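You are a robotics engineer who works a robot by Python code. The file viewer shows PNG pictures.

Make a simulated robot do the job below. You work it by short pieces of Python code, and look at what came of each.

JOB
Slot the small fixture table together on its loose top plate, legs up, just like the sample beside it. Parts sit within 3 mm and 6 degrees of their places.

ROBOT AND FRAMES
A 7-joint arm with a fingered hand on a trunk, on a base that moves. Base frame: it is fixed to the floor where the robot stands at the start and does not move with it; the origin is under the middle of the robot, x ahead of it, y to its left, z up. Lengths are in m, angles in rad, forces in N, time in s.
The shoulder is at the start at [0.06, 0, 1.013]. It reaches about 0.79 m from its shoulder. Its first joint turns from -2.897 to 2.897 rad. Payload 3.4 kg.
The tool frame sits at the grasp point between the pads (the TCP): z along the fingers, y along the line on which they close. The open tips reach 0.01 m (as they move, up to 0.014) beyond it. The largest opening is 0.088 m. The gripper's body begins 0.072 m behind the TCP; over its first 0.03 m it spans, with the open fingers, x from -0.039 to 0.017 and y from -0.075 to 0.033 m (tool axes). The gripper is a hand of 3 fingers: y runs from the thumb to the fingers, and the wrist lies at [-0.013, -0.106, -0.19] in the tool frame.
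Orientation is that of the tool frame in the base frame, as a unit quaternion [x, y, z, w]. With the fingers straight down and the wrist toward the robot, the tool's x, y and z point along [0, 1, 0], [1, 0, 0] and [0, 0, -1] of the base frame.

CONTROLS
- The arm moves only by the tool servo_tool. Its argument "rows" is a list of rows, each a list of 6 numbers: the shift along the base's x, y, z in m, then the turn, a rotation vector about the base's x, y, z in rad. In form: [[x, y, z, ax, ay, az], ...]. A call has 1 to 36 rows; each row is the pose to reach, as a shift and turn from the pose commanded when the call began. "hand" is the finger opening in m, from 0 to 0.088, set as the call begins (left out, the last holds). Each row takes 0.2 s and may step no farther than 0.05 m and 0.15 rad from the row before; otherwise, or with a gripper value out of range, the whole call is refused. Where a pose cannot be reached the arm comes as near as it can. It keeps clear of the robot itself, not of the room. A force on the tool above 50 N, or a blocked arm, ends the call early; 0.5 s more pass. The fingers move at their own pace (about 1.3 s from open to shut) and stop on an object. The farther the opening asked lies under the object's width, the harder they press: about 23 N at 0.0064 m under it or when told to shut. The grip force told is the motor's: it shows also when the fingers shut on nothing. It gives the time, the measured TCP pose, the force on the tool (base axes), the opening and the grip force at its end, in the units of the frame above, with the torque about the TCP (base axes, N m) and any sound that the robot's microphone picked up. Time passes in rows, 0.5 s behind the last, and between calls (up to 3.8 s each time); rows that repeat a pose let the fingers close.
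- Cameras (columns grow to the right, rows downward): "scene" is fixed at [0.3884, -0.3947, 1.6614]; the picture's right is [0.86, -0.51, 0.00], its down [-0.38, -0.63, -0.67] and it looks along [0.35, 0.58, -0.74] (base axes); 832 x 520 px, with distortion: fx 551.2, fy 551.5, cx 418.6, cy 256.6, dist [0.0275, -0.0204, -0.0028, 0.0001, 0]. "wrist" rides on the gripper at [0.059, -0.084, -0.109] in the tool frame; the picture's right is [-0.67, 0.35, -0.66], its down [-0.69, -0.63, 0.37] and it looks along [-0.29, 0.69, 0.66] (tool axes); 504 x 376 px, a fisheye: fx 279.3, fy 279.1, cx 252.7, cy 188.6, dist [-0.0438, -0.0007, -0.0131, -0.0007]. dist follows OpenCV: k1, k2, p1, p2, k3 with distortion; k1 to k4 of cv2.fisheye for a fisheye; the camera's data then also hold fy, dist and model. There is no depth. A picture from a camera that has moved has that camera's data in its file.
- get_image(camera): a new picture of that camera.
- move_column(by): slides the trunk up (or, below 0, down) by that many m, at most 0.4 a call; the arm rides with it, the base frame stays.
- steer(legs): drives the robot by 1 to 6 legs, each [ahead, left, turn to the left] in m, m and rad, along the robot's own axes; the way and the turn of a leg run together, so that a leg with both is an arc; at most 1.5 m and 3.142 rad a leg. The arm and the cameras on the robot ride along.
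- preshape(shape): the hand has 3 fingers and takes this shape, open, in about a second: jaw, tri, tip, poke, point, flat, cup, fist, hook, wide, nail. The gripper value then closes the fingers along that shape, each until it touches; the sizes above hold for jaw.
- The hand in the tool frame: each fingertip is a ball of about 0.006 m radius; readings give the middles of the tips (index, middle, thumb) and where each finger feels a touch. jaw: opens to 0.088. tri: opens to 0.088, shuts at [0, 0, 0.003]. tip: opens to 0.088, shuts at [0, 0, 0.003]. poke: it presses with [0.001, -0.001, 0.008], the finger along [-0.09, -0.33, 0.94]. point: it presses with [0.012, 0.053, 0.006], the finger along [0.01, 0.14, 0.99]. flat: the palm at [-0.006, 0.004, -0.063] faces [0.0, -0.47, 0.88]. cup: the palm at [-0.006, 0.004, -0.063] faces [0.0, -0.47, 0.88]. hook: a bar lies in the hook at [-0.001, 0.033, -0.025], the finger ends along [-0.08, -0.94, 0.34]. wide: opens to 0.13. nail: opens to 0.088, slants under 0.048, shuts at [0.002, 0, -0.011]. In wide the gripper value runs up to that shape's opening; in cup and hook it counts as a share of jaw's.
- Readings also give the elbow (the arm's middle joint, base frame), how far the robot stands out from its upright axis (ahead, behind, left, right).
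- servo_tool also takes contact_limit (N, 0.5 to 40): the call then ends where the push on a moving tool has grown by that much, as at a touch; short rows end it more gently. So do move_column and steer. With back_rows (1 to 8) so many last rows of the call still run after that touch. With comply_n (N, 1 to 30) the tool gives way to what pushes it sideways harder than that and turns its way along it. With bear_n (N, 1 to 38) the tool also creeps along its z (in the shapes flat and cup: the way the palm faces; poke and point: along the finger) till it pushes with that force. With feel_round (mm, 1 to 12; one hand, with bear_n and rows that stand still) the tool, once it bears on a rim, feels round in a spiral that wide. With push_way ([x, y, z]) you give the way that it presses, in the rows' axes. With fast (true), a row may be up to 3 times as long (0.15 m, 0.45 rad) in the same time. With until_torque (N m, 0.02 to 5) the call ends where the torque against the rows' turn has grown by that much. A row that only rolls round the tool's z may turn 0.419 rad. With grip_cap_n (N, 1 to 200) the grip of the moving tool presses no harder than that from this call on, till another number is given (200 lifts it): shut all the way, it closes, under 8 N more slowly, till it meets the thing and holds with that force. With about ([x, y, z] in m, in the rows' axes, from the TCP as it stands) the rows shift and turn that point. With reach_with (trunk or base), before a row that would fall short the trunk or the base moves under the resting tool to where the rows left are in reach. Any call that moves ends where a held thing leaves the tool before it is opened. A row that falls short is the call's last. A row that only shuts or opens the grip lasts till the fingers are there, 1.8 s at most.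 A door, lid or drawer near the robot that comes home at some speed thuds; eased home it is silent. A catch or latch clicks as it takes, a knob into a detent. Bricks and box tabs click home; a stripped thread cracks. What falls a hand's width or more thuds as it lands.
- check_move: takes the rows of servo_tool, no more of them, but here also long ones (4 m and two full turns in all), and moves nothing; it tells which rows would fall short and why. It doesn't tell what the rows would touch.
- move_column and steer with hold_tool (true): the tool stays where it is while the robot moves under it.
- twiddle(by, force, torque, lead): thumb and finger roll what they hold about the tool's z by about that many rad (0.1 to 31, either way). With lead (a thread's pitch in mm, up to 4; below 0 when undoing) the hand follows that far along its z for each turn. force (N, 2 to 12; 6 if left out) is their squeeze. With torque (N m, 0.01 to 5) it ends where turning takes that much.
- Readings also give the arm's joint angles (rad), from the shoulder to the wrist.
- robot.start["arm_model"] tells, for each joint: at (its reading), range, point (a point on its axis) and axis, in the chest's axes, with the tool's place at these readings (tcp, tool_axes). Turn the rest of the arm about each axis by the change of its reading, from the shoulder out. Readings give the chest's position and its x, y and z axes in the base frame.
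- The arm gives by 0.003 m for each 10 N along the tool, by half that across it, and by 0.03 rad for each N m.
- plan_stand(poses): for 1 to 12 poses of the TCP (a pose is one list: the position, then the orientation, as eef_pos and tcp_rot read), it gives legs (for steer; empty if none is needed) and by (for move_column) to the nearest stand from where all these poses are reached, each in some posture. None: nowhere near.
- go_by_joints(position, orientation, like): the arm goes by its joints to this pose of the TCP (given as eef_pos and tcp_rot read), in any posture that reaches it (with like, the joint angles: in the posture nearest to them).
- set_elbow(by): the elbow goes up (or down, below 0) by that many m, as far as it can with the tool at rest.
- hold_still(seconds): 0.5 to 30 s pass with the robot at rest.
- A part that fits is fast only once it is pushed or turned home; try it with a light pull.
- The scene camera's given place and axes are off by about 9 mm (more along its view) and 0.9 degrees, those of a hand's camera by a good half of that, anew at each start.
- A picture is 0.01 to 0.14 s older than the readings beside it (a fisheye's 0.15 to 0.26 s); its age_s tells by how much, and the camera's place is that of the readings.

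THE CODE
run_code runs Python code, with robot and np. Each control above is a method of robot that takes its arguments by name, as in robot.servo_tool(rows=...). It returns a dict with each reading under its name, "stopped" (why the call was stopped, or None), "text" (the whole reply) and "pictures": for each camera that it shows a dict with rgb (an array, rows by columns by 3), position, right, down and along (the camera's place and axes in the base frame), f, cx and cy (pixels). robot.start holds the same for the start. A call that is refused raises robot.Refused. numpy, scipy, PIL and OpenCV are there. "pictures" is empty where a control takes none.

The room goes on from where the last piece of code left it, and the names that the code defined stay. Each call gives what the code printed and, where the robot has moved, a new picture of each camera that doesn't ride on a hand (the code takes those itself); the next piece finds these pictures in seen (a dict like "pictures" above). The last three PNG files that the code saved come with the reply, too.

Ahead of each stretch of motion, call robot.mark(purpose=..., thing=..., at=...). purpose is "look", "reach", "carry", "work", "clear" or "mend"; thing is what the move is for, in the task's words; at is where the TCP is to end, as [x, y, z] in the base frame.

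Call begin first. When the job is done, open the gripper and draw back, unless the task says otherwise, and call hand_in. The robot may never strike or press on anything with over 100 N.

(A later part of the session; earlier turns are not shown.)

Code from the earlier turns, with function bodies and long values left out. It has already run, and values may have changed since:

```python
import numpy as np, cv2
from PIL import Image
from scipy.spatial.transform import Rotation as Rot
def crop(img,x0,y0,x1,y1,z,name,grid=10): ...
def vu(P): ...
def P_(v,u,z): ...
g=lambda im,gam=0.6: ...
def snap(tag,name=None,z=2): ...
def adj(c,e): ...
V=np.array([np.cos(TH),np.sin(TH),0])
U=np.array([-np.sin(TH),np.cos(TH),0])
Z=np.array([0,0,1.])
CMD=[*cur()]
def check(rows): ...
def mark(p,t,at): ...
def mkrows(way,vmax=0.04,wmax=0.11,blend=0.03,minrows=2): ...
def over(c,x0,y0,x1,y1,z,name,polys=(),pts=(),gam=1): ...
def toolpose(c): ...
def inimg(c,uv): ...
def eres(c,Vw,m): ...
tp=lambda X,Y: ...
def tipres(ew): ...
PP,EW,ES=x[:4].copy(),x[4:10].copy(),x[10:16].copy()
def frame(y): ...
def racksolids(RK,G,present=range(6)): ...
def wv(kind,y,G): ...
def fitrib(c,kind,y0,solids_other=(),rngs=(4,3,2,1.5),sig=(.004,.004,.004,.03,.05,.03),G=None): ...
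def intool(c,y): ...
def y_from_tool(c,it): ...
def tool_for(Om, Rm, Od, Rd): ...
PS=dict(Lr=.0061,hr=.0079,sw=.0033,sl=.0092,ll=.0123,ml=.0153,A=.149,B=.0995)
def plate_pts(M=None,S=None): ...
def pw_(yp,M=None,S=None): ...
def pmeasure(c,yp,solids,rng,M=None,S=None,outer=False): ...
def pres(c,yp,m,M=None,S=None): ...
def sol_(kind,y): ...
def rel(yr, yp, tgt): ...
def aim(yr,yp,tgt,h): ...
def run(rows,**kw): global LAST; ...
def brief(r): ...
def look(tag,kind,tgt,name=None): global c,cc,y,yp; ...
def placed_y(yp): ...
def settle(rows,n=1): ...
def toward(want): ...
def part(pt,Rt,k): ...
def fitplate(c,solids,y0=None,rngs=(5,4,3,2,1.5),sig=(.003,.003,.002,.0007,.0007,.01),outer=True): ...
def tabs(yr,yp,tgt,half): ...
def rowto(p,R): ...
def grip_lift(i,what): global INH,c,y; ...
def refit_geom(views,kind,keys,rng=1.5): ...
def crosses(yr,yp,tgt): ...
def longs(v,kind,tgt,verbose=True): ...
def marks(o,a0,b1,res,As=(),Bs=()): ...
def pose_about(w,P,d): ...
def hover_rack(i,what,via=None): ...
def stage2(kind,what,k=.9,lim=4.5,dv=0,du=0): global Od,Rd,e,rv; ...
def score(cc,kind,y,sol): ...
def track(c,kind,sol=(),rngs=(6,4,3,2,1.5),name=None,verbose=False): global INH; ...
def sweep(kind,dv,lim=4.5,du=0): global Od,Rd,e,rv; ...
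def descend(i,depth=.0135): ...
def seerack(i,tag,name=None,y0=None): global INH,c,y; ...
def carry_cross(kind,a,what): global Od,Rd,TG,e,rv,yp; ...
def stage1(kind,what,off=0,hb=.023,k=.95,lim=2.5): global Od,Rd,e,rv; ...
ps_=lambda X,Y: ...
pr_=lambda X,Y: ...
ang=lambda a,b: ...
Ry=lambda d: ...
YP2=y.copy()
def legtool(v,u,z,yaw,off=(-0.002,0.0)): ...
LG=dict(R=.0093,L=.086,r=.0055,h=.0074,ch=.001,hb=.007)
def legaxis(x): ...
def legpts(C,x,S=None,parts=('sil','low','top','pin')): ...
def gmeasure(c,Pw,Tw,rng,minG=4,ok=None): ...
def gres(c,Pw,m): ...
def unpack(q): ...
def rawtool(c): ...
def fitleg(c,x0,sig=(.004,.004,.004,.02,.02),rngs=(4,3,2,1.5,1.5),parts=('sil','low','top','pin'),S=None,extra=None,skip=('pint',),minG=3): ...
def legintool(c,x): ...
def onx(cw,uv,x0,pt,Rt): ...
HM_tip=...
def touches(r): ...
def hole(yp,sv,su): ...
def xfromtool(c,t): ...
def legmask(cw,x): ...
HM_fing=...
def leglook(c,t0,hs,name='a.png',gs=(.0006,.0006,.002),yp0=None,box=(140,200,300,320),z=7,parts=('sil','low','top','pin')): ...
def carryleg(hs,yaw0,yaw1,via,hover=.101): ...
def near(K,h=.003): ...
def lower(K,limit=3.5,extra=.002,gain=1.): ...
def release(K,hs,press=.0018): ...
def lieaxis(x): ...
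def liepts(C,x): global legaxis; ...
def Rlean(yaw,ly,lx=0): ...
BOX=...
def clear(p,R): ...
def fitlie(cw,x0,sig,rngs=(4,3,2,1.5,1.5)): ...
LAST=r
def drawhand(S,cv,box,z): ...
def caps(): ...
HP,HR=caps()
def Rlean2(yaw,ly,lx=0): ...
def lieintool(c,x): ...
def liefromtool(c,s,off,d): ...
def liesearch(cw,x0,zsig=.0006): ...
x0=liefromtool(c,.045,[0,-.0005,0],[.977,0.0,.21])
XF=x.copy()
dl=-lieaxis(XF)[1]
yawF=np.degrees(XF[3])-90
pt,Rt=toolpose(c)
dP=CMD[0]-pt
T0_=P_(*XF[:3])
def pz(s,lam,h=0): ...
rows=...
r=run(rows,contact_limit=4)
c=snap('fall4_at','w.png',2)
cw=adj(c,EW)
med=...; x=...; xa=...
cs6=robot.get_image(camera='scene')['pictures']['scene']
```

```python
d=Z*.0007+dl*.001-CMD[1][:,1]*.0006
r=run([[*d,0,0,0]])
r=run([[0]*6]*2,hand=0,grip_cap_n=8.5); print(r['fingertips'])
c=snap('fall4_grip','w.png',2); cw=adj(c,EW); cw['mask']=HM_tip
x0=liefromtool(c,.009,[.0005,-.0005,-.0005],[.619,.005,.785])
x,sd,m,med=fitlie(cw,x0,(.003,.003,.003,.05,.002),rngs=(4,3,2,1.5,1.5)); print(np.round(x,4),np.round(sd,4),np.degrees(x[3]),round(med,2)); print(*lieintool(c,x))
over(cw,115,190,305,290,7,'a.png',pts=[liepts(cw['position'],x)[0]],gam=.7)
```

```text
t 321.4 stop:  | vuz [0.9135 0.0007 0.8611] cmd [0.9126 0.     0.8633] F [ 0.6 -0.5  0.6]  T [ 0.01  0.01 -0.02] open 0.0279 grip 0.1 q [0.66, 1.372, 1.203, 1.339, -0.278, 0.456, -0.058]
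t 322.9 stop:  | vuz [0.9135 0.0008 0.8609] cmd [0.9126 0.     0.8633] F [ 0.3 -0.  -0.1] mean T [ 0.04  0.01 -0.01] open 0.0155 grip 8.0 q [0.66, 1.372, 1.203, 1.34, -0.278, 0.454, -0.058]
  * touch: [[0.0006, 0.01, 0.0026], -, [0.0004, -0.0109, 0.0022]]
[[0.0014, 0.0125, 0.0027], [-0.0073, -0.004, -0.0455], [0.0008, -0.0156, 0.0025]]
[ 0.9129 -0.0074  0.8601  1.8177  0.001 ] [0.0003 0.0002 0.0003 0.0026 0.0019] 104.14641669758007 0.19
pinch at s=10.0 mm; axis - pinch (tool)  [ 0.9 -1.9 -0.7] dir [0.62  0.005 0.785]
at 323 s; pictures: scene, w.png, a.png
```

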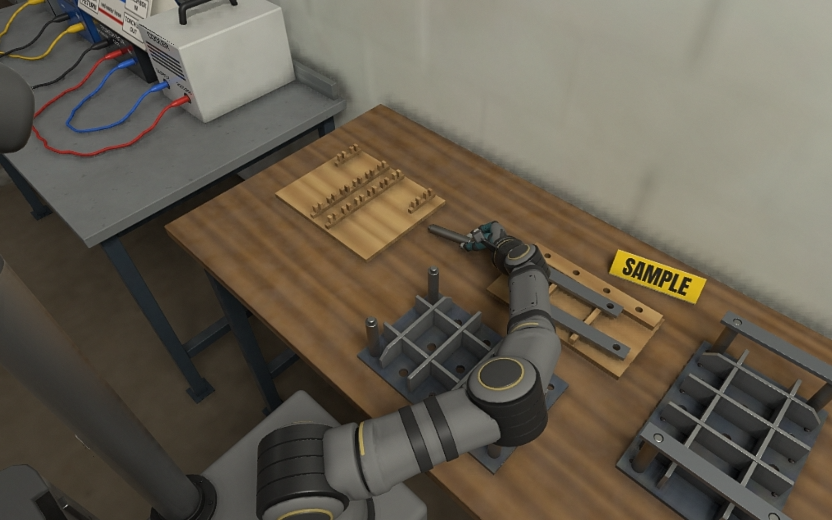

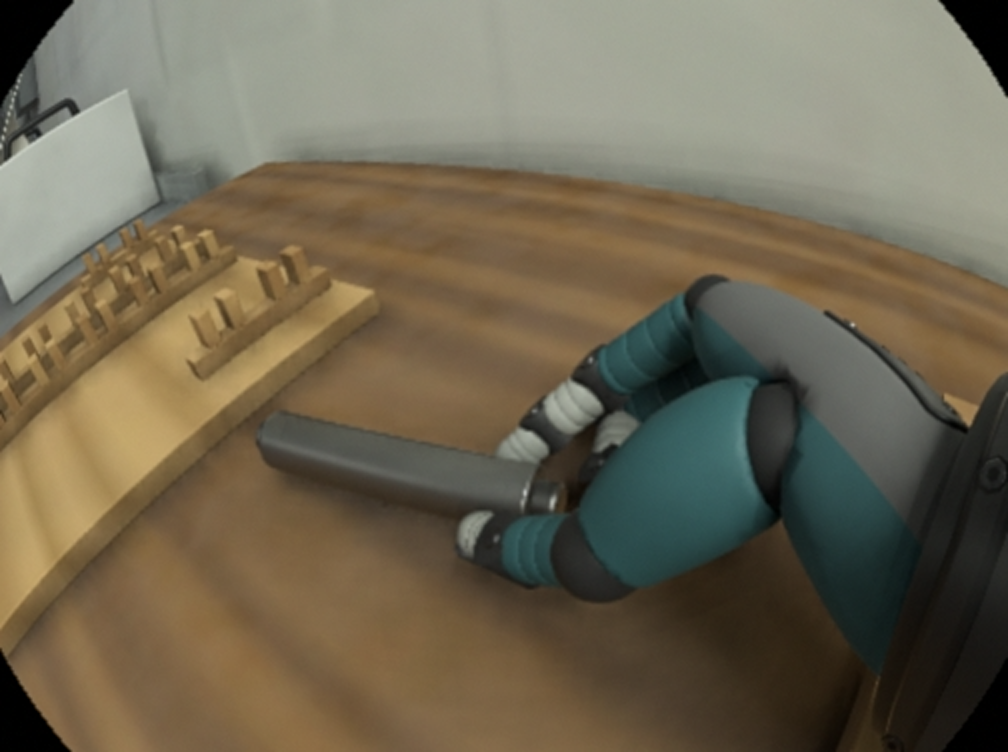

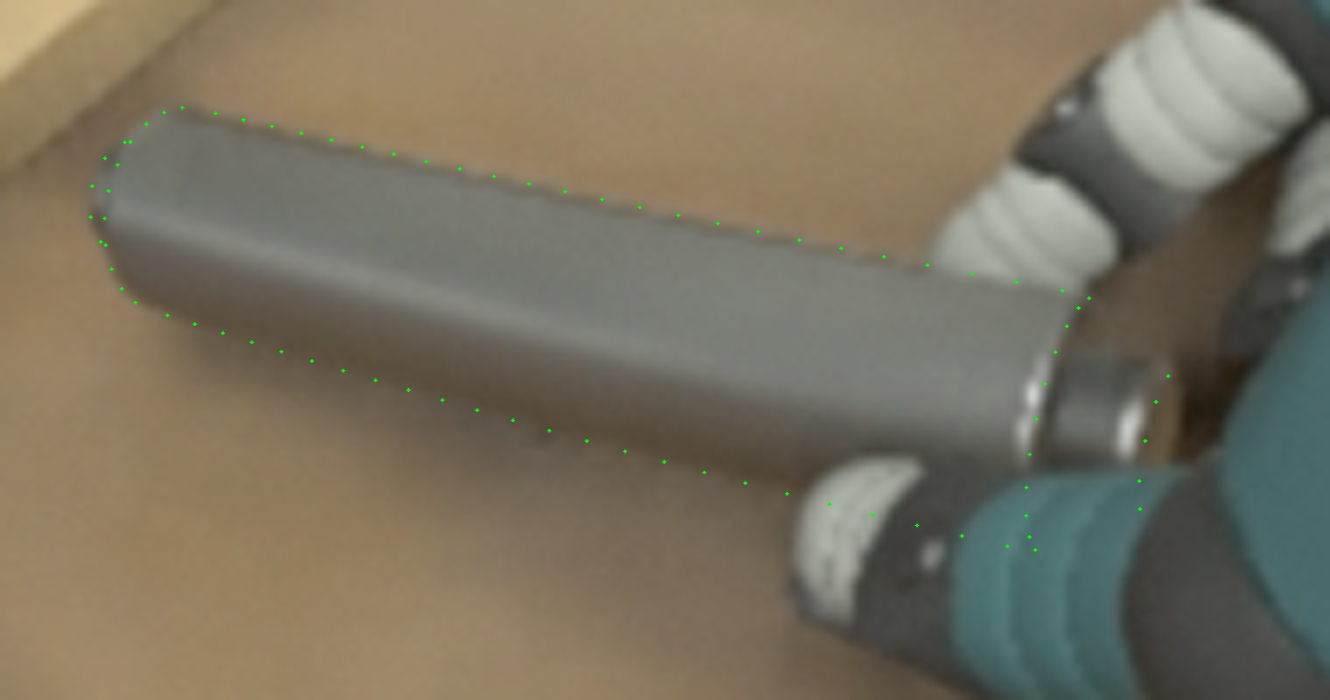

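```python
dl=-lieaxis(x*[1,1,1,1,0])[1]; axn=np.cross(Z,dl)   # turning about +axn tips the foot direction down
p0,R0c=CMD[0].copy(),CMD[1].copy(); pin0=p0+R0c[:,2]*.0027
def arcpose(th):
    t1=np.arctan2(.0099-.0051,.0067)
    def rel(a,b,th): return np.array([-(a*np.cos(th)-b*np.sin(th)),a*np.sin(th)+b*np.cos(th)])  # pinch from the contact (along, up)
    if th<=t1: q=np.array([.079,0])+rel(.079,.0099,th)
    else:
        q1=np.array([.079,0])+rel(.079,.0099,t1); c2=q1-rel(.0857,.0051,t1); q=c2+rel(.0857,.0051,th)
    ex=.0055*np.clip((th-np.radians(52))/np.radians(38),0,1)**1.3
    R=Rot.from_rotvec(axn*th).as_matrix()@R0c
    return pin0+dl*q[0]+Z*(q[1]-.0099+ex)-R[:,2]*.0027,R
ths=np.radians([1,3.5,8,14,21,28,35,42,49,56,63,70,76.5,82,86.5,89,90,90,90])
rows=np.array([rowto(*arcpose(t)) for t in ths]); print(np.round(rows[[0,5,10,15,-1]],4))
pe,Re=arcpose(np.pi/2); print(vu(pe),Re@[.62,.005,.785])
cl=[clear(*arcpose(t)) for t in ths]; print({k:round(min(c_[k] for c_ in cl)*1000) for k in BOX if min(c_[k] for c_ in cl)<.03})
ck=check(rows)
```

```text
[[-0.0001  0.0002  0.0014 -0.0152 -0.0086  0.    ]
 [-0.0073  0.013   0.0367 -0.4258 -0.2398 -0.    ]
 [-0.0272  0.0484  0.0709 -0.9581 -0.5394 -0.    ]
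 [-0.0464  0.0824  0.0817 -1.3536 -0.7621 -0.    ]
 [-0.0472  0.0838  0.0818 -1.3688 -0.7706  0.    ]]
[0.8891 0.0932 0.9451] [-0.0019  0.005  -1.0003]
{'bar2': 28, 'table': 5, 'bar1': 19}
check: every row is in reach | fingertips at the last pose, as now bent (base frame): [[0.845, 0.329, 0.941], [0.82, 0.341, 0.984], [0.821, 0.315, 0.943]]
at 323 s; pictures: scene
```

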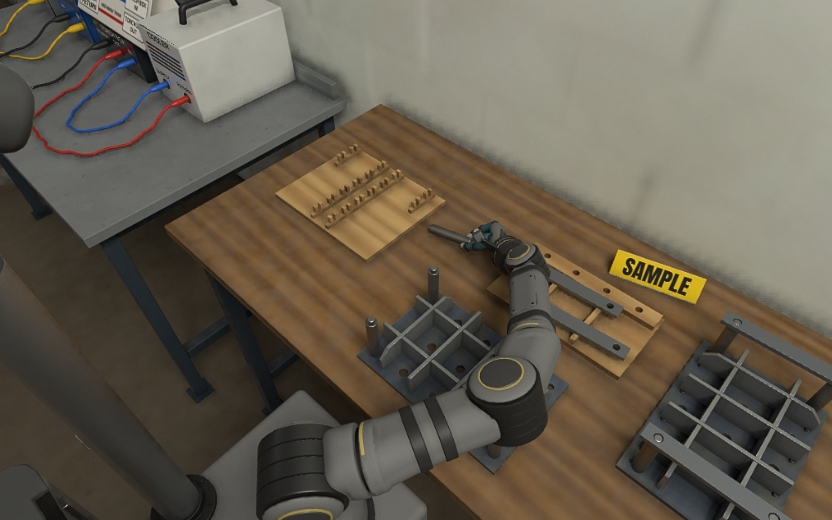

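```python
mark('mend','fallen leg',pe)
ths=np.radians([.8,2.5,5.5,9.5,14,18.5,23,27.5,32,36.5,40.5,43.5,45])
r=run([rowto(*arcpose(t)) for t in ths]); print(r['fingertips'],vu(np.array(r['elbow'])))
c=snap('fall4_45','w.png',2); cw=adj(c,EW); cw['mask']=HM_tip
x0=liefromtool(c,.010,[.0009,-.0019,-.0007],[.62,.005,.785])
x,sd,m,med=fitlie(cw,x0,(.003,.003,.003,.1,.1),rngs=(5,4,3,2,1.5,1.5)); print(np.round(x,4),round(med,2)); print(*lieintool(c,x))
over(cw,115,190,305,290,7,'a.png',pts=[liepts(cw['position'],x)[0]],gam=.7)
```

```text
t 326.1 stop:  | vuz [0.9039 0.0299 0.9191] cmd [0.9048 0.0311 0.9186] F [ 0.2  0.1 -0.1]  T [-0.01  0.02 -0.01] open 0.0155 grip 8.9 q [0.049, 0.709, 0.576, 1.356, -0.585, 0.548, 0.499]
  * touch: [[0.0002, 0.0095, 0.0033], -, [0.0002, -0.011, 0.0021]]
[[0.0014, 0.0125, 0.0027], [-0.007, -0.0022, -0.0497], [0.0005, -0.0153, 0.0014]] [ 0.5542 -0.185   1.1912]
[ 0.9053  0.0256  0.9217  1.8479 -0.7692] 0.21
pinch at s=8.5 mm; axis - pinch (tool)  [-0.7 -0.4  0.5] dir [ 0.627 -0.02   0.779]
at 326 s; pictures: scene, w.png, a.png
```

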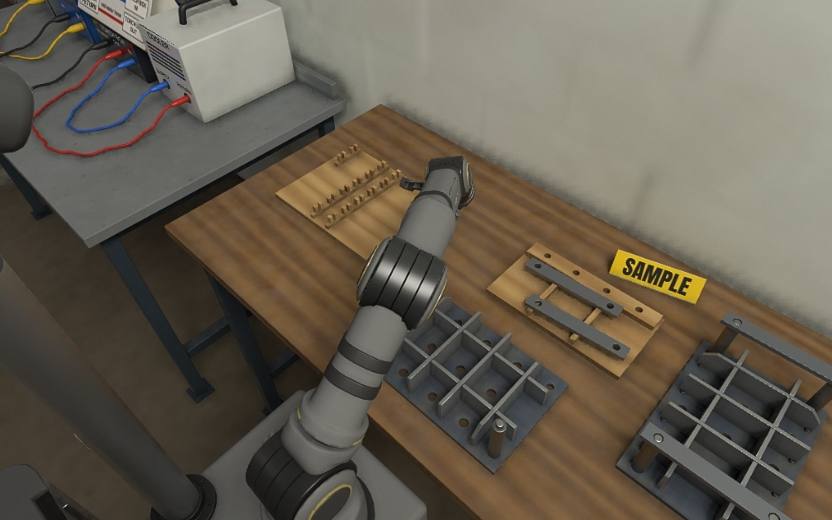

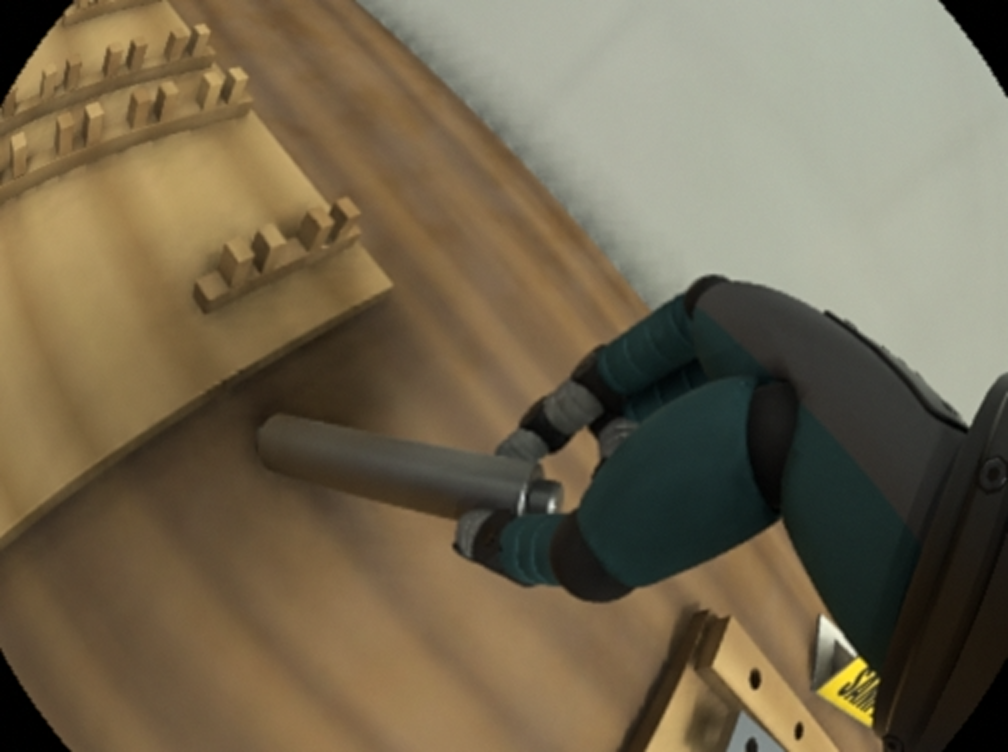

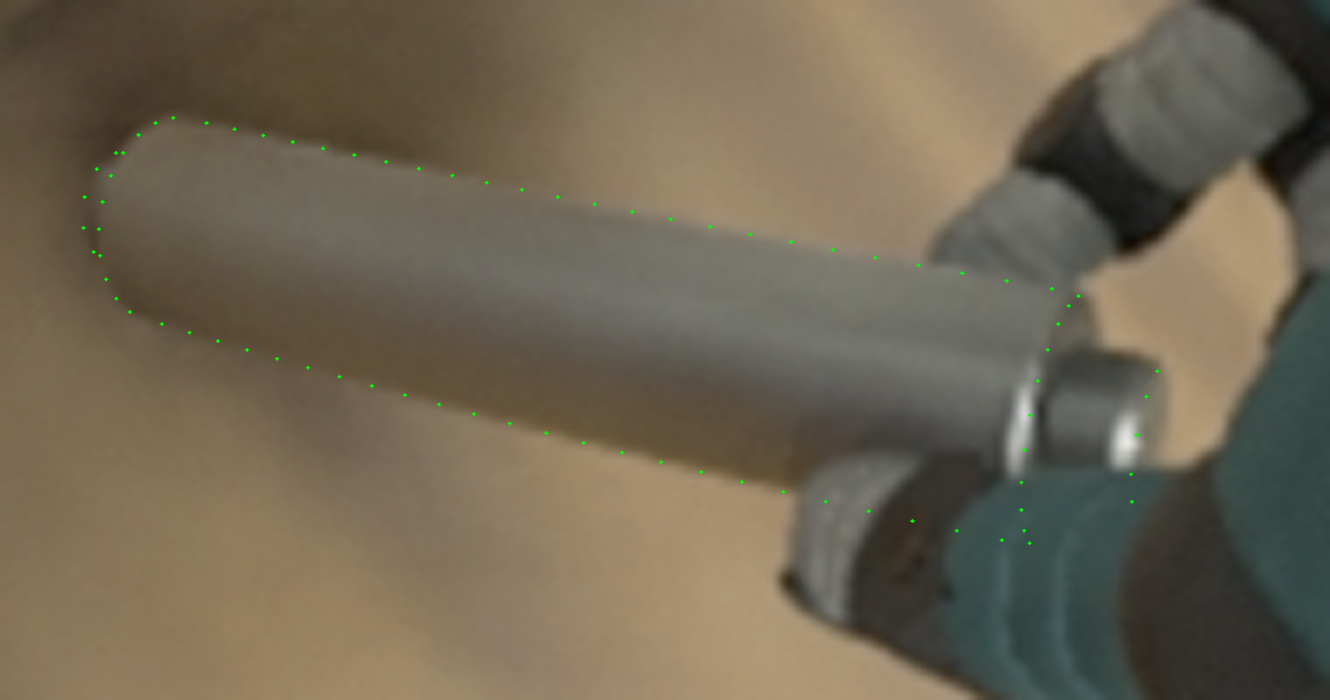

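```python
ths=np.radians([46.5,49.5,54,59,64,69,74,79,83.5,87,89,90,90])
r=run([rowto(*arcpose(t)) for t in ths]); print(r['fingertips'],vu(np.array(r['elbow'])))
c=snap('fall4_90','w.png',2); cw=adj(c,EW); cw['mask']=HM_tip
def xfromdir(c,s,off,d):
    pt,Rt=toolpose(c); d=np.array(d)/np.linalg.norm(d); O=pt+Rt@(np.array([0,0,.0027])+off+d*(LG['L']-s)); a=-Rt@d
    return np.r_[vu(O),a@V/a[2],a@U/a[2]]
def gripof(c,x):
    pt,Rt=toolpose(c); O,a=legaxis(x); o=Rt.T@(O+a*LG['L']-pt); d=-Rt.T@a; p=np.array([0,0,.0027]); s=(p-o)@d; return s,o+d*s-p,d
if r['stopped'] is None:
    x,sd,m,med=fitleg(cw,xfromdir(c,.009,[0,-.001,0],[.625,-.01,.78]),sig=(.003,.003,.003,.1,.1),rngs=(6,5,4,3,2,1.5,1.5)); print(np.round(x,4),round(med,2),gripof(c,x))
    over(cw,115,190,305,290,7,'a.png',pts=[legpts(cw['position'],x)[0]],gam=.7)
```

```text
t 329.9 stop:  | vuz [0.8889 0.0942 0.9451] cmd [0.8891 0.0932 0.9451] F [ 0.2  0.5 -2.3]  T [0.   0.01 0.03] open 0.0144 grip 8.5 q [-0.63, 0.956, 0.208, 0.841, -1.087, 1.18, 0.614]
  * touch: [[0.0014, 0.0097, 0.0038], -, [0.0016, -0.01, 0.0017]]
[[0.001, 0.0127, 0.0045], [-0.007, -0.0022, -0.0497], [0.0012, -0.0143, 0.0024]] [ 0.5419 -0.0474  1.1361]
[ 0.8905  0.0923  0.8604  0.011  -0.0139] 0.18 (np.float64(0.007934764552599012), array([-0.0001,  0.    ,  0.0001]), array([ 0.6265, -0.0044,  0.7794]))
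at 330 s; pictures: scene, w.png, a.png
```

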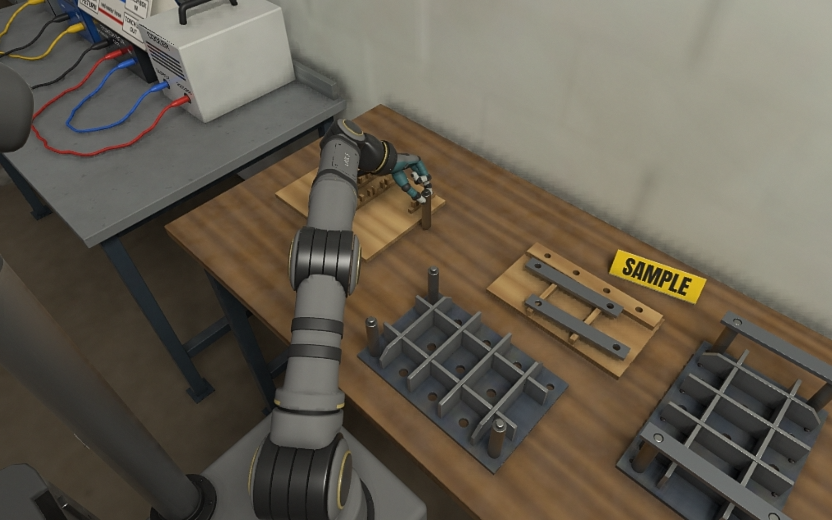

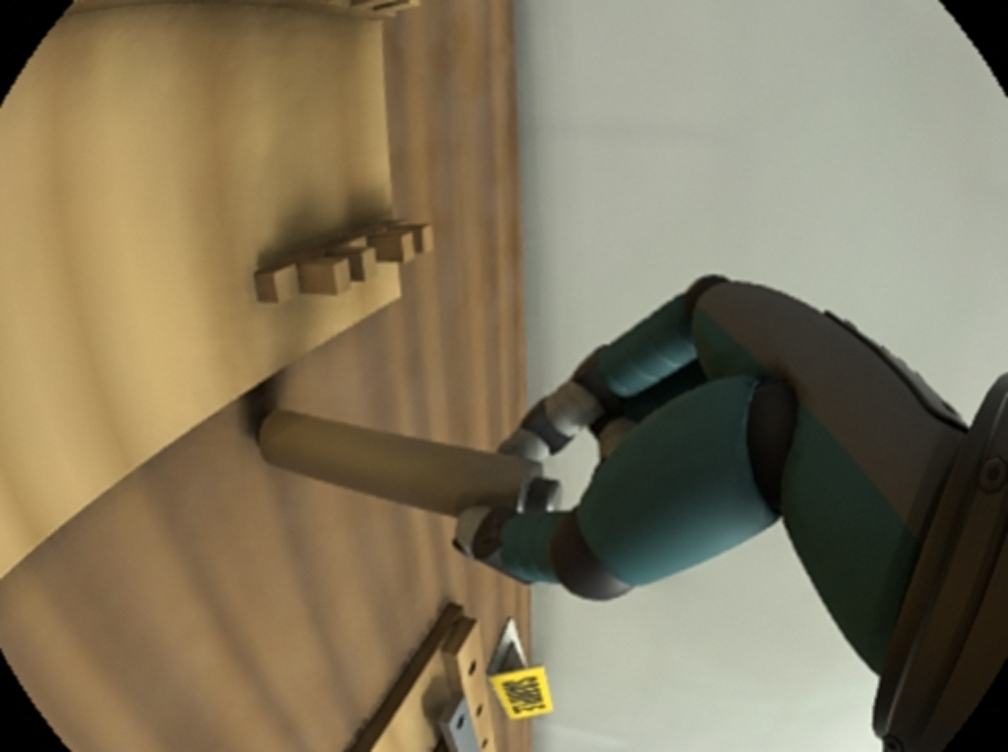

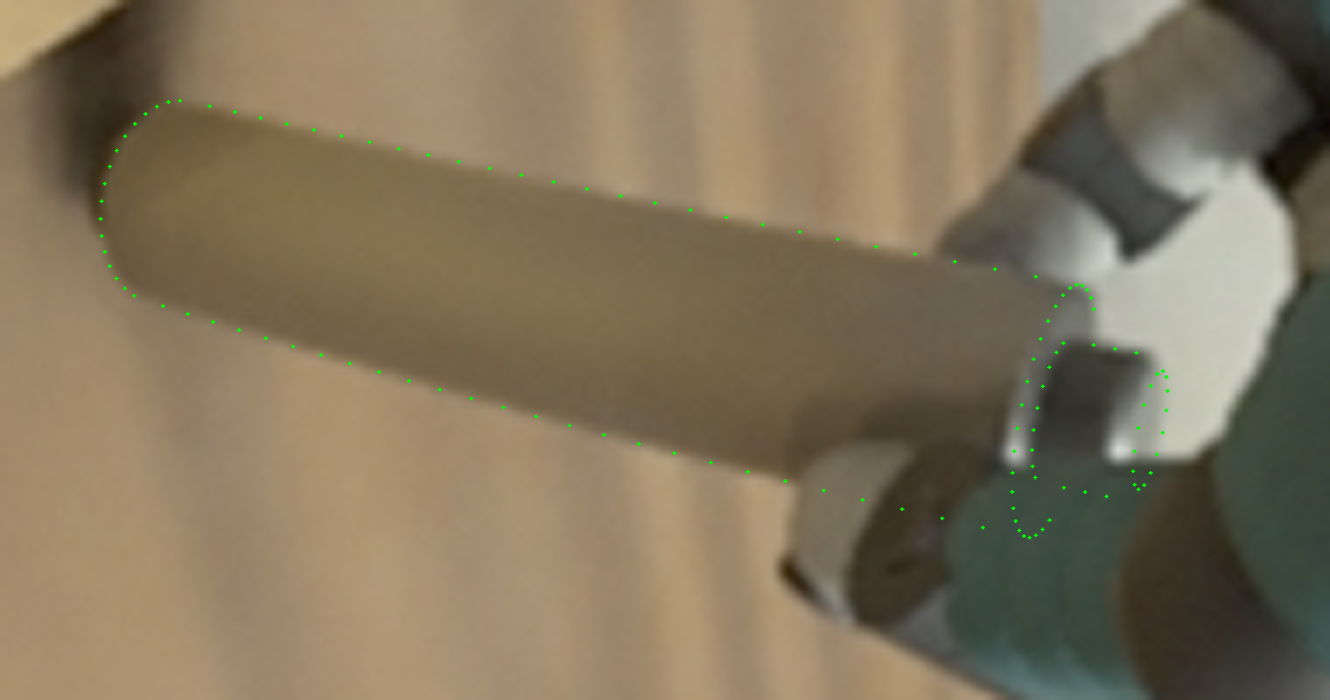

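```python
G4=gripof(c,x); H=hole(YP2,1,-1); lean=38; y0=yawF
def lp(P,yaw):
    R=Rot.from_rotvec(Z*np.radians(yaw-y0)).as_matrix()@CMD[1]; return P-R[:,2]*.0027,R
pin=CMD[0]+CMD[1][:,2]*.0027
way=[lp(pin+Z*.012,y0),lp(P_(.875,.055,.99),y0-3),lp(P_(.83,-.08,1.0),-22),lp(P_(.80,-.24,1.0),-58),lp(H+Z*.141+V*.006-U*.002,-74),lp(H+Z*.100,-74)]
rows=settle(mkrows(way,vmax=.028,blend=.025),3); print(len(rows))
cl=[clear(CMD[0]+q[:3],Rot.from_rotvec(q[3:]).as_matrix()@CMD[1]) for q in rows]; print({k:round(min(c_[k] for c_ in cl)*1000) for k in BOX if min(c_[k] for c_ in cl)<.04})
ck=check(rows)
if 'every row is in reach' in ck['text']:
    mark('carry','leg',H+Z*.082)
    r=run(rows); print(r['fingertips'],vu(np.array(r['elbow'])))
    c=snap('leg4_over','w.png',2)
```

```text
23
{}
check: every row is in reach | fingertips at the last pose, as now bent (base frame): [[0.812, -0.114, 0.957], [0.828, -0.087, 1.004], [0.799, -0.09, 0.958]]
t 334.7 stop:  | vuz [ 0.7515 -0.3122  0.9601] cmd [ 0.7514 -0.3103  0.9613] F [-0.1  0.  -2.6] mean T [-0.01 -0.02 -0.05] open 0.0178 grip 8.6 q [-0.07, 0.56, -0.073, 1.44, -0.75, 1.593, 1.239]
  * touch: [[0.0005, 0.0089, 0.0032], -, [0.0002, -0.0104, 0.0023]]
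[[0.0001, 0.0125, 0.0032], [-0.007, -0.0022, -0.0497], [0.0001, -0.0157, 0.0017]] [ 0.531  -0.1849  1.2184]
at 335 s; pictures: scene, w.png
```

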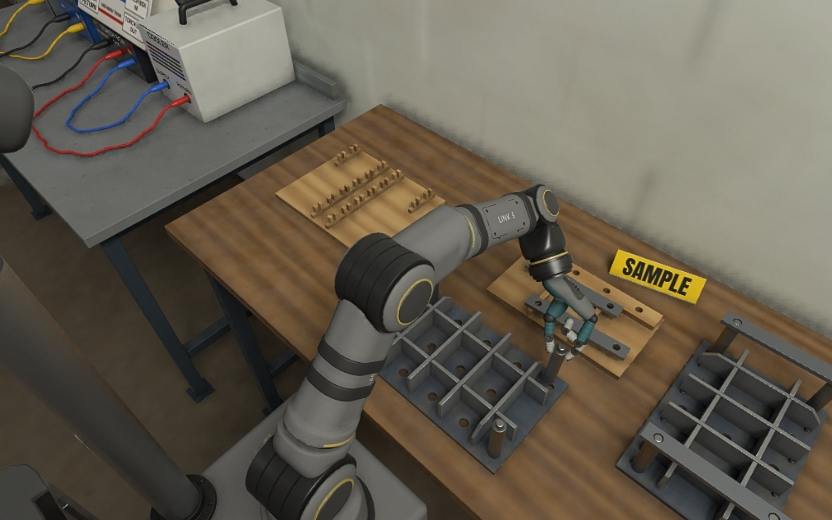

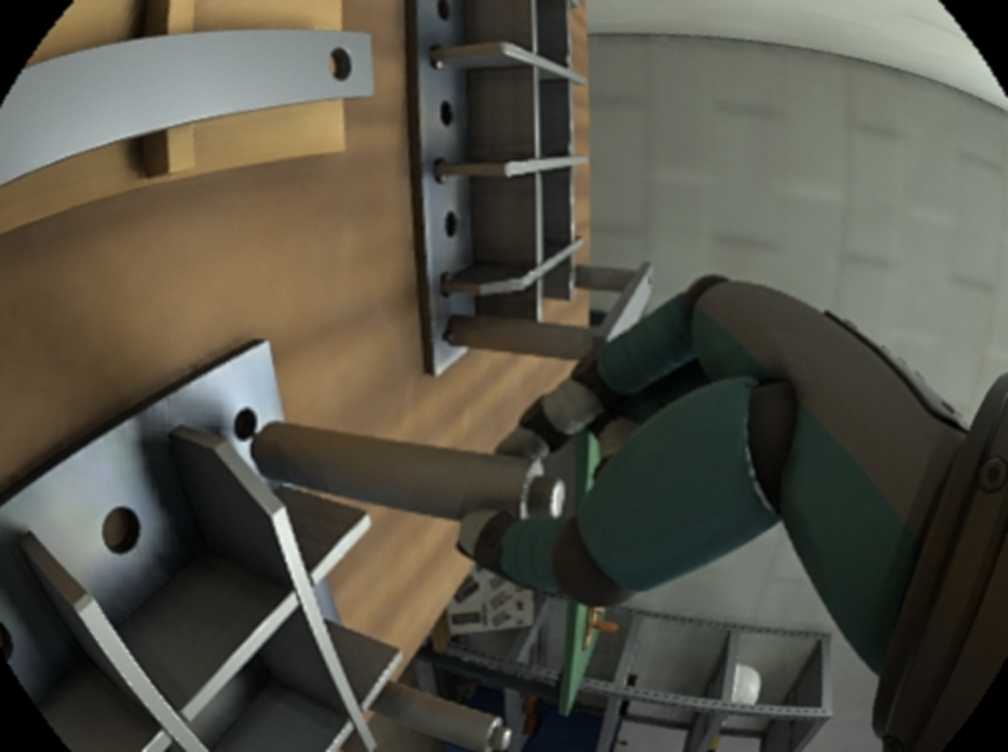

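```python
def leglook2(c,G,hs,name='a.png',box=(95,185,300,290),z=6,yoff=None):
    cw=adj(c,EW); cw['mask']=HM_tip; tips=np.array(c['tips']); mid=(tips[0]+tips[2])/2; off=np.array([mid[0],mid[1]+.0004,mid[2]-.0027])
    x=xfromdir(c,G[0],off,G[2])
    def ex(x):
        s,o,d=gripof(c,x); e=o-off; e-=d*(e@d); return np.r_[e/.0007,(s-G[0])/.0015]
    for rr in((8,6,4,3),(3,2,1.5,1.5)): x,sd,m,med=fitleg(cw,x,sig=(.01,.01,.01,.1,.1),rngs=rr,extra=ex,parts=('sil','low','top','pin','bpin'),skip=('pint','bpin'))
    Gn=gripof(c,x); cp=dict(cw,mask=HM_fing+[legmask(cw,x)])
    yp,sdp,mp,medp=fitplate(cp,[sol_(k,y) for k,y in placed_y(YP2)],YP2,rngs=(6,5,4,3,2,1.5),sig=(.004,.004,.002,.0007,.0007,.01))
    Hh=hole(yp,*hs); O,a=legaxis(x); tip=O-a*LG['hb']
    print('grip',round(Gn[0],4),np.round(Gn[1],4),np.round(Gn[2],3),'tips',np.round(off,4),'sd',np.round(sd,4),len(m['idx']),round(med,2)); print('plate',np.round(yp,4),np.round(sdp[:3],4),len(mp['idx']),round(medp,2))
    print('pin tip - hole (v,u,z) mm',np.round(vu(tip-Hh)*1000,2),'tilt v,u',np.round(x[3:],4))
    tt=np.linspace(0,2*np.pi,24); ring=Hh+PS['Lr']*(np.cos(tt)[:,None]*V+np.sin(tt)[:,None]*U)
    a1=over(cw,*box,z,None,pts=[legpts(cw['position'],x,parts=('sil','low','top','pin','bpin'))[0],pw_(yp)[0][mp['idx']]],polys=[ring],gam=.6)
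    a0=over(cw,*box,z,None,gam=.6); Image.fromarray(np.r_[a0,a1]).save(name)
    return dict(x=x,G=Gn,yp=yp,H=Hh,tip=tip,a=a,c=c)
K1=leglook2(c,(G4[0],G4[1],np.array([.63,-.06,.775])),(1,-1))
cs6=robot.get_image(camera='scene')['pictures']['scene']; crop(g(cs6['rgb'],.8),520,325,600,405,12,'b.png')
```

```text
grip 0.0084 [ 0.0006 -0.0009 -0.0005] [ 0.604 -0.048  0.796] tips [ 0.0001 -0.0012 -0.0003] sd [0.0001 0.0001 0.0002 0.0028 0.0042] 88 0.16
plate [ 0.6762 -0.1843  0.8584  0.     -0.001   0.0003] [0.0003 0.0003 0.0003] 76 0.05
pin tip - hole (v,u,z) mm [-3.43  5.47 11.75] tilt v,u [ 0.0284 -0.0415]
at 335 s; pictures: a.png, b.png
```

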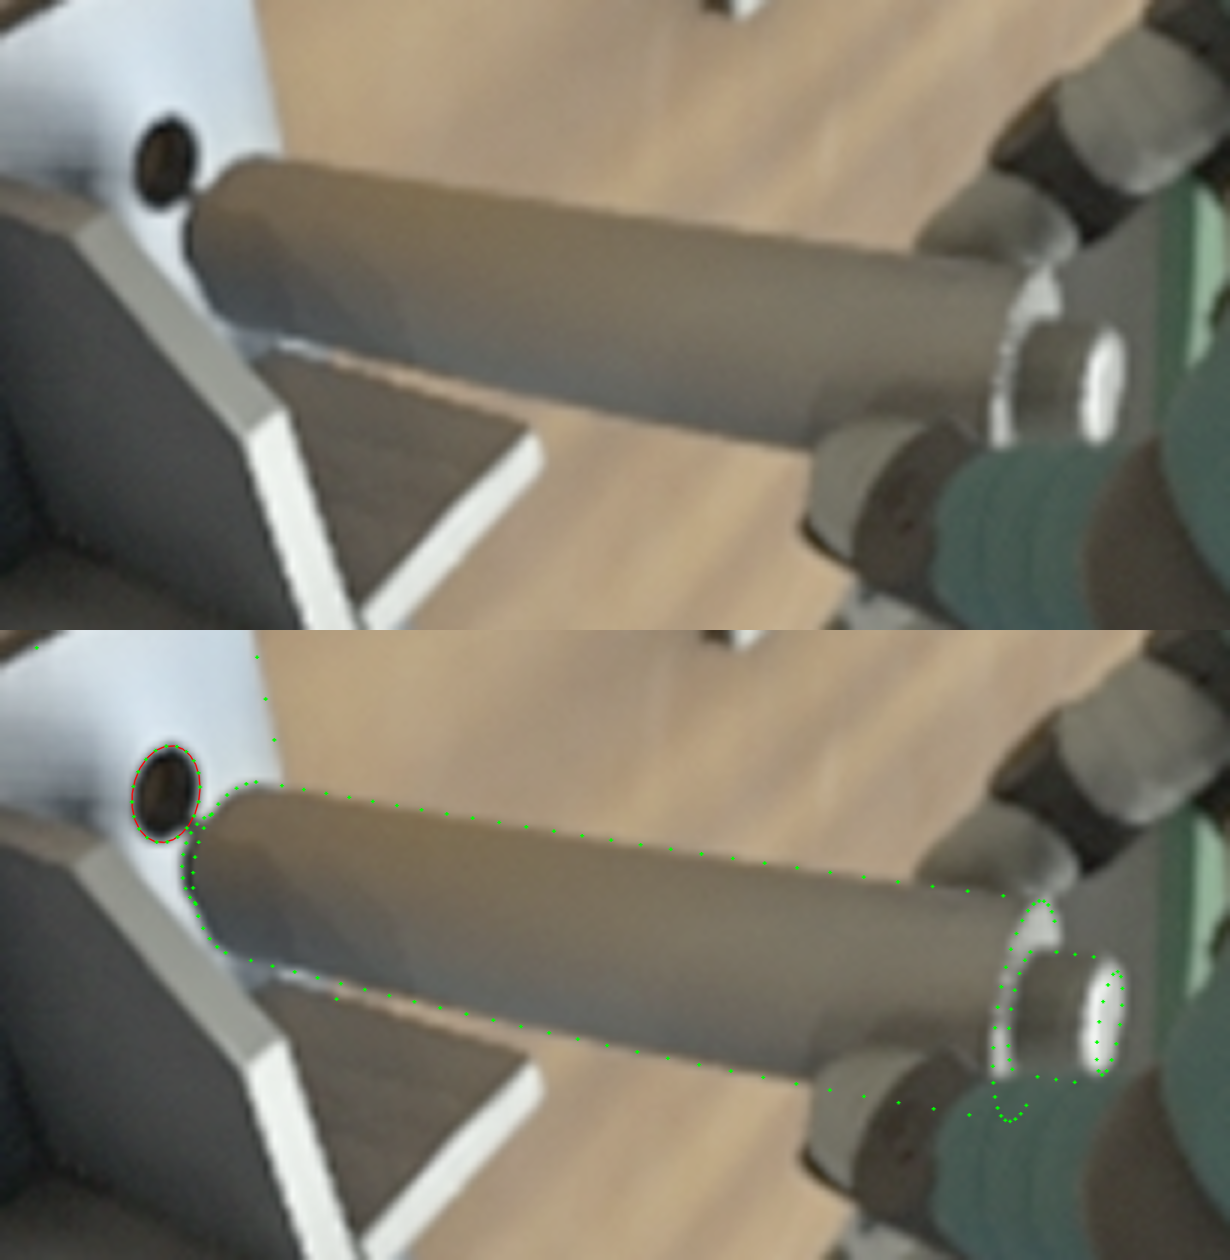

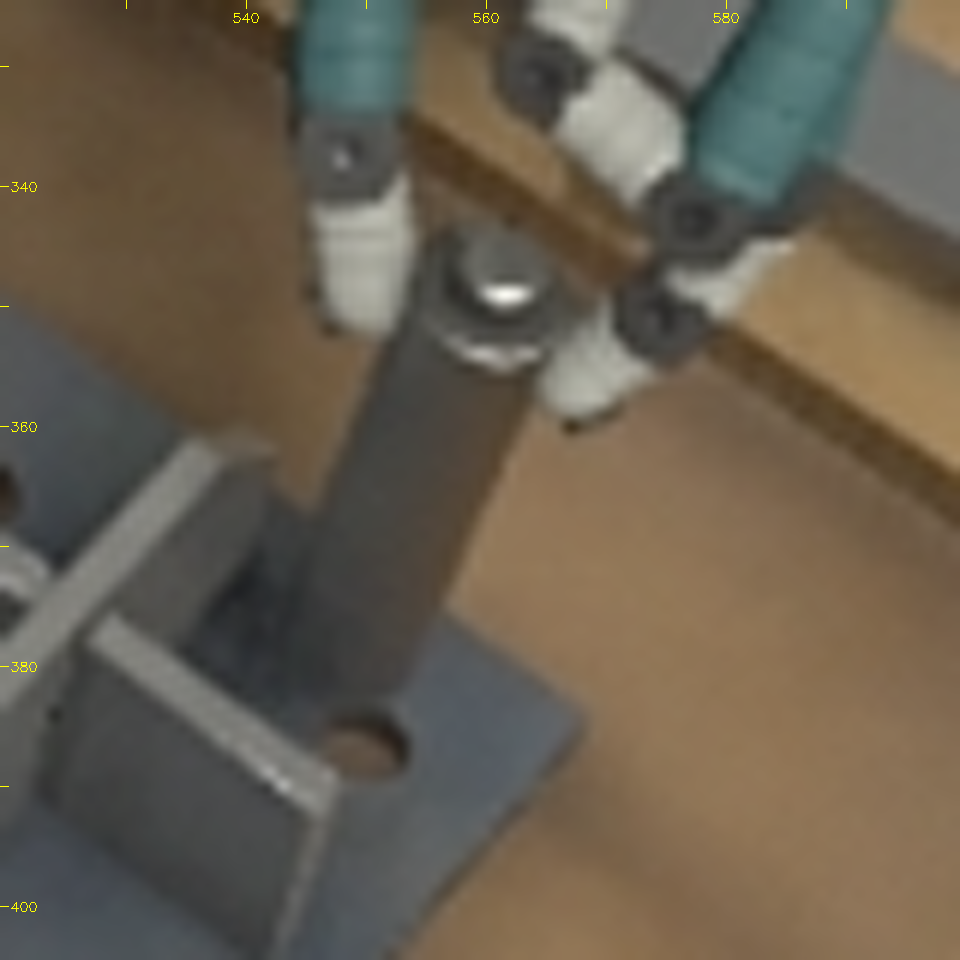

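```python
def near2(K,h=.003,gain=1.):
    w=np.cross(K['a'],Z)*gain; D=Rot.from_rotvec(w).as_matrix(); pt,Rt=toolpose(K['c'])
    d=K['H']+Z*h-(pt+D@(K['tip']-pt))
    return run(settle(np.array([[*(d*[f,f,k]),*(w*f)] for f,k in((.3,.2),(.7,.5),(1,.8),(1,1))]),2))
r=near2(K1); print(r['fingertips'])
c=snap('leg4_near'); K2=leglook2(c,K1['G'],(1,-1))
```

```text
t 335.9 stop:  | vuz [ 0.7514 -0.3144  0.952 ] cmd [ 0.7522 -0.3121  0.9527] F [ 0.1  0.3 -2.4] mean T [-0.04  0.01  0.  ] open 0.0177 grip 7.9 q [-0.084, 0.559, -0.082, 1.475, -0.773, 1.564, 1.299]
  * touch: [[-0.0003, 0.0091, 0.0036], -, [0.0005, -0.0104, 0.0019]]
[[-0.0006, 0.0136, 0.0028], [-0.007, -0.0022, -0.0497], [0.0009, -0.0146, 0.0021]]
grip 0.0084 [ 0.0003 -0.0003 -0.0003] [ 0.605 -0.021  0.796] tips [ 0.0002 -0.0001 -0.0003] sd [0.0002 0.0002 0.0002 0.0029 0.0042] 88 0.17
plate [ 0.6771 -0.1846  0.8592 -0.0001 -0.0011 -0.0017] [0.0003 0.0003 0.0003] 83 0.07
pin tip - hole (v,u,z) mm [ 0.71 -1.61  4.59] tilt v,u [-0.0106  0.0182]
at 336 s; pictures: scene, a.png
```

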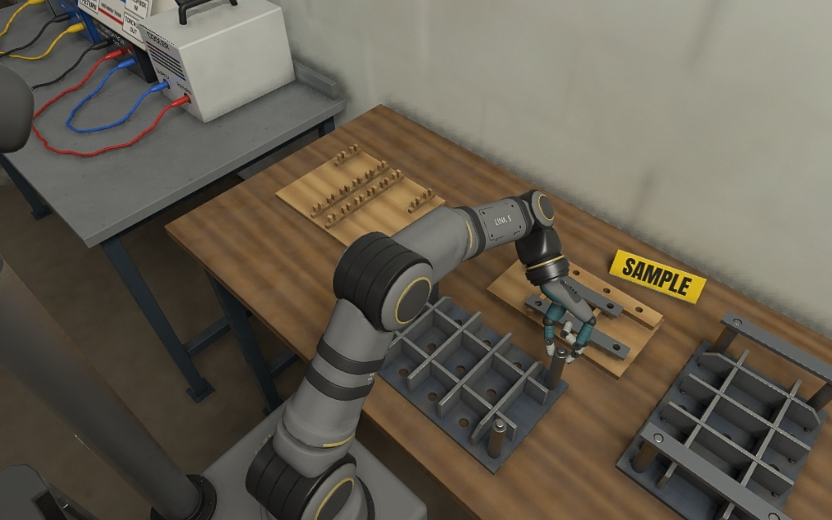

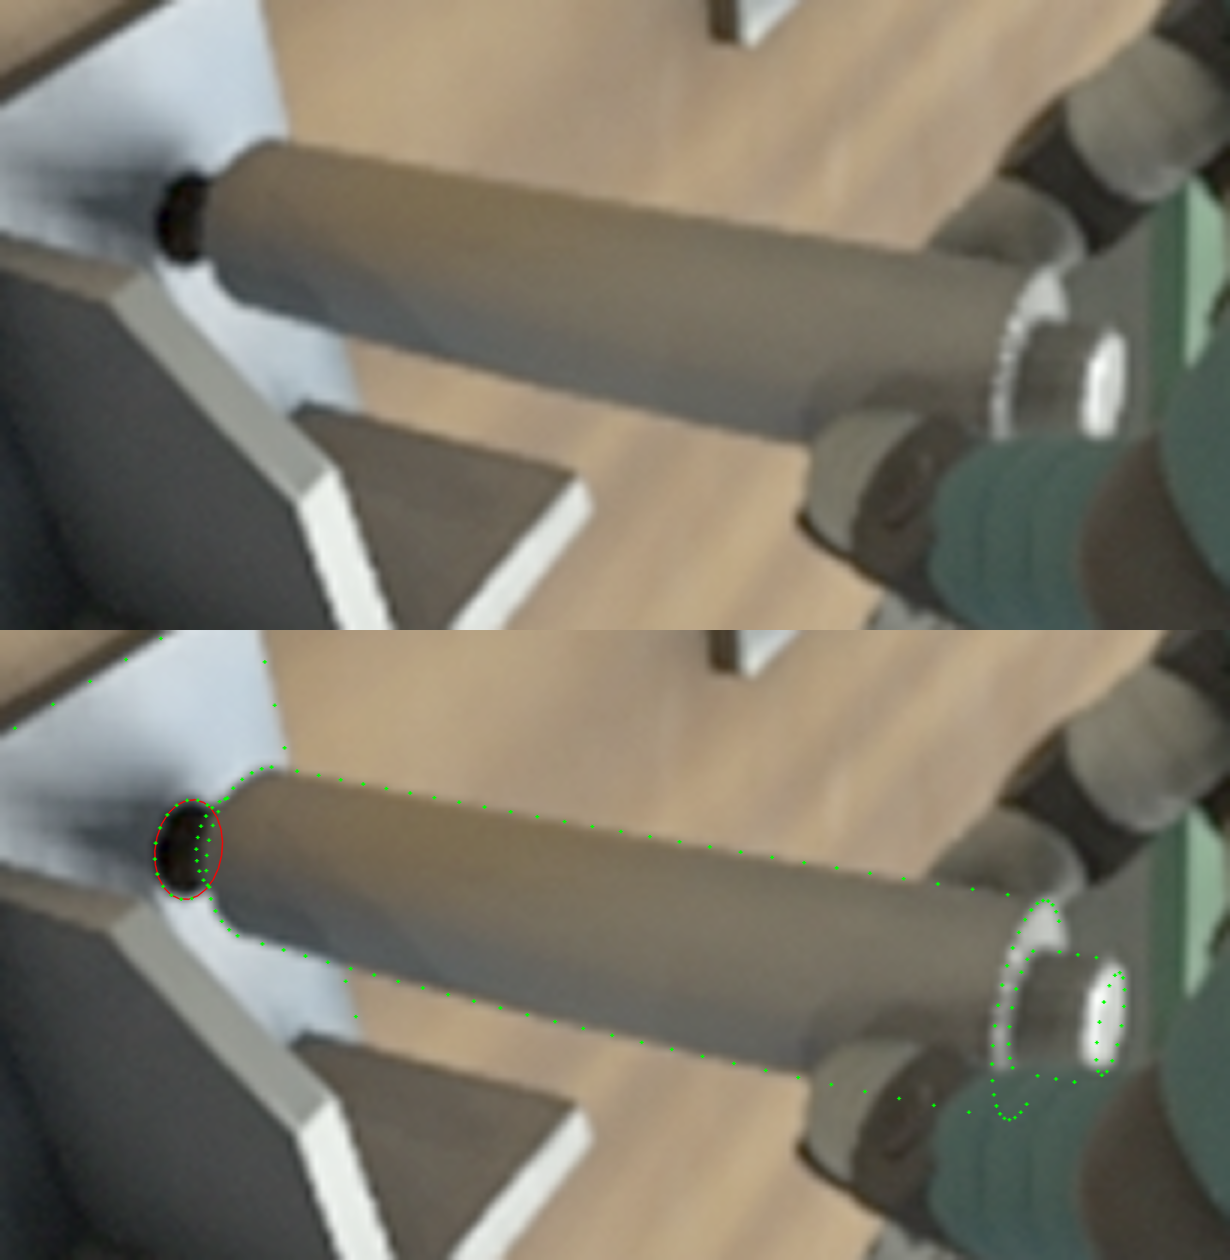

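```python
r=lower(K2,limit=3,gain=.85); print(r['fingertips'])
c=snap('leg4_in'); K3=leglook2(c,K2['G'],(1,-1))
```

```text
t 337.7 stop: stopped in row 6: the force on the tool changed by as much as was aske | vuz [ 0.7519 -0.3121  0.9474] cmd [ 0.7516 -0.3107  0.9474] F [-0.   0.2 -0.7]  T [ 0.03 -0.01  0.01] open 0.0177 grip 8.9 q [-0.087, 0.567, -0.082, 1.478, -0.771, 1.555, 1.309]
  * touch: [[0.0007, 0.0101, 0.003], -, [0.0007, -0.0108, 0.0015]]
[[-0.0006, 0.0136, 0.0028], [-0.007, -0.0022, -0.0497], [0.0005, -0.0146, 0.0028]]
grip 0.0091 [ 0.0001 -0.0002 -0.0001] [ 0.611 -0.022  0.791] tips [-0.     -0.0001  0.0001] sd [0.0002 0.0002 0.0002 0.0031 0.0047] 89 0.21
plate [ 0.6764 -0.1846  0.8597 -0.     -0.001   0.0008] [0.0005 0.0004 0.0005] 60 0.07
pin tip - hole (v,u,z) mm [ 0.92 -0.5  -0.61] tilt v,u [-0.0182  0.0147]
at 338 s; pictures: scene, a.png
```

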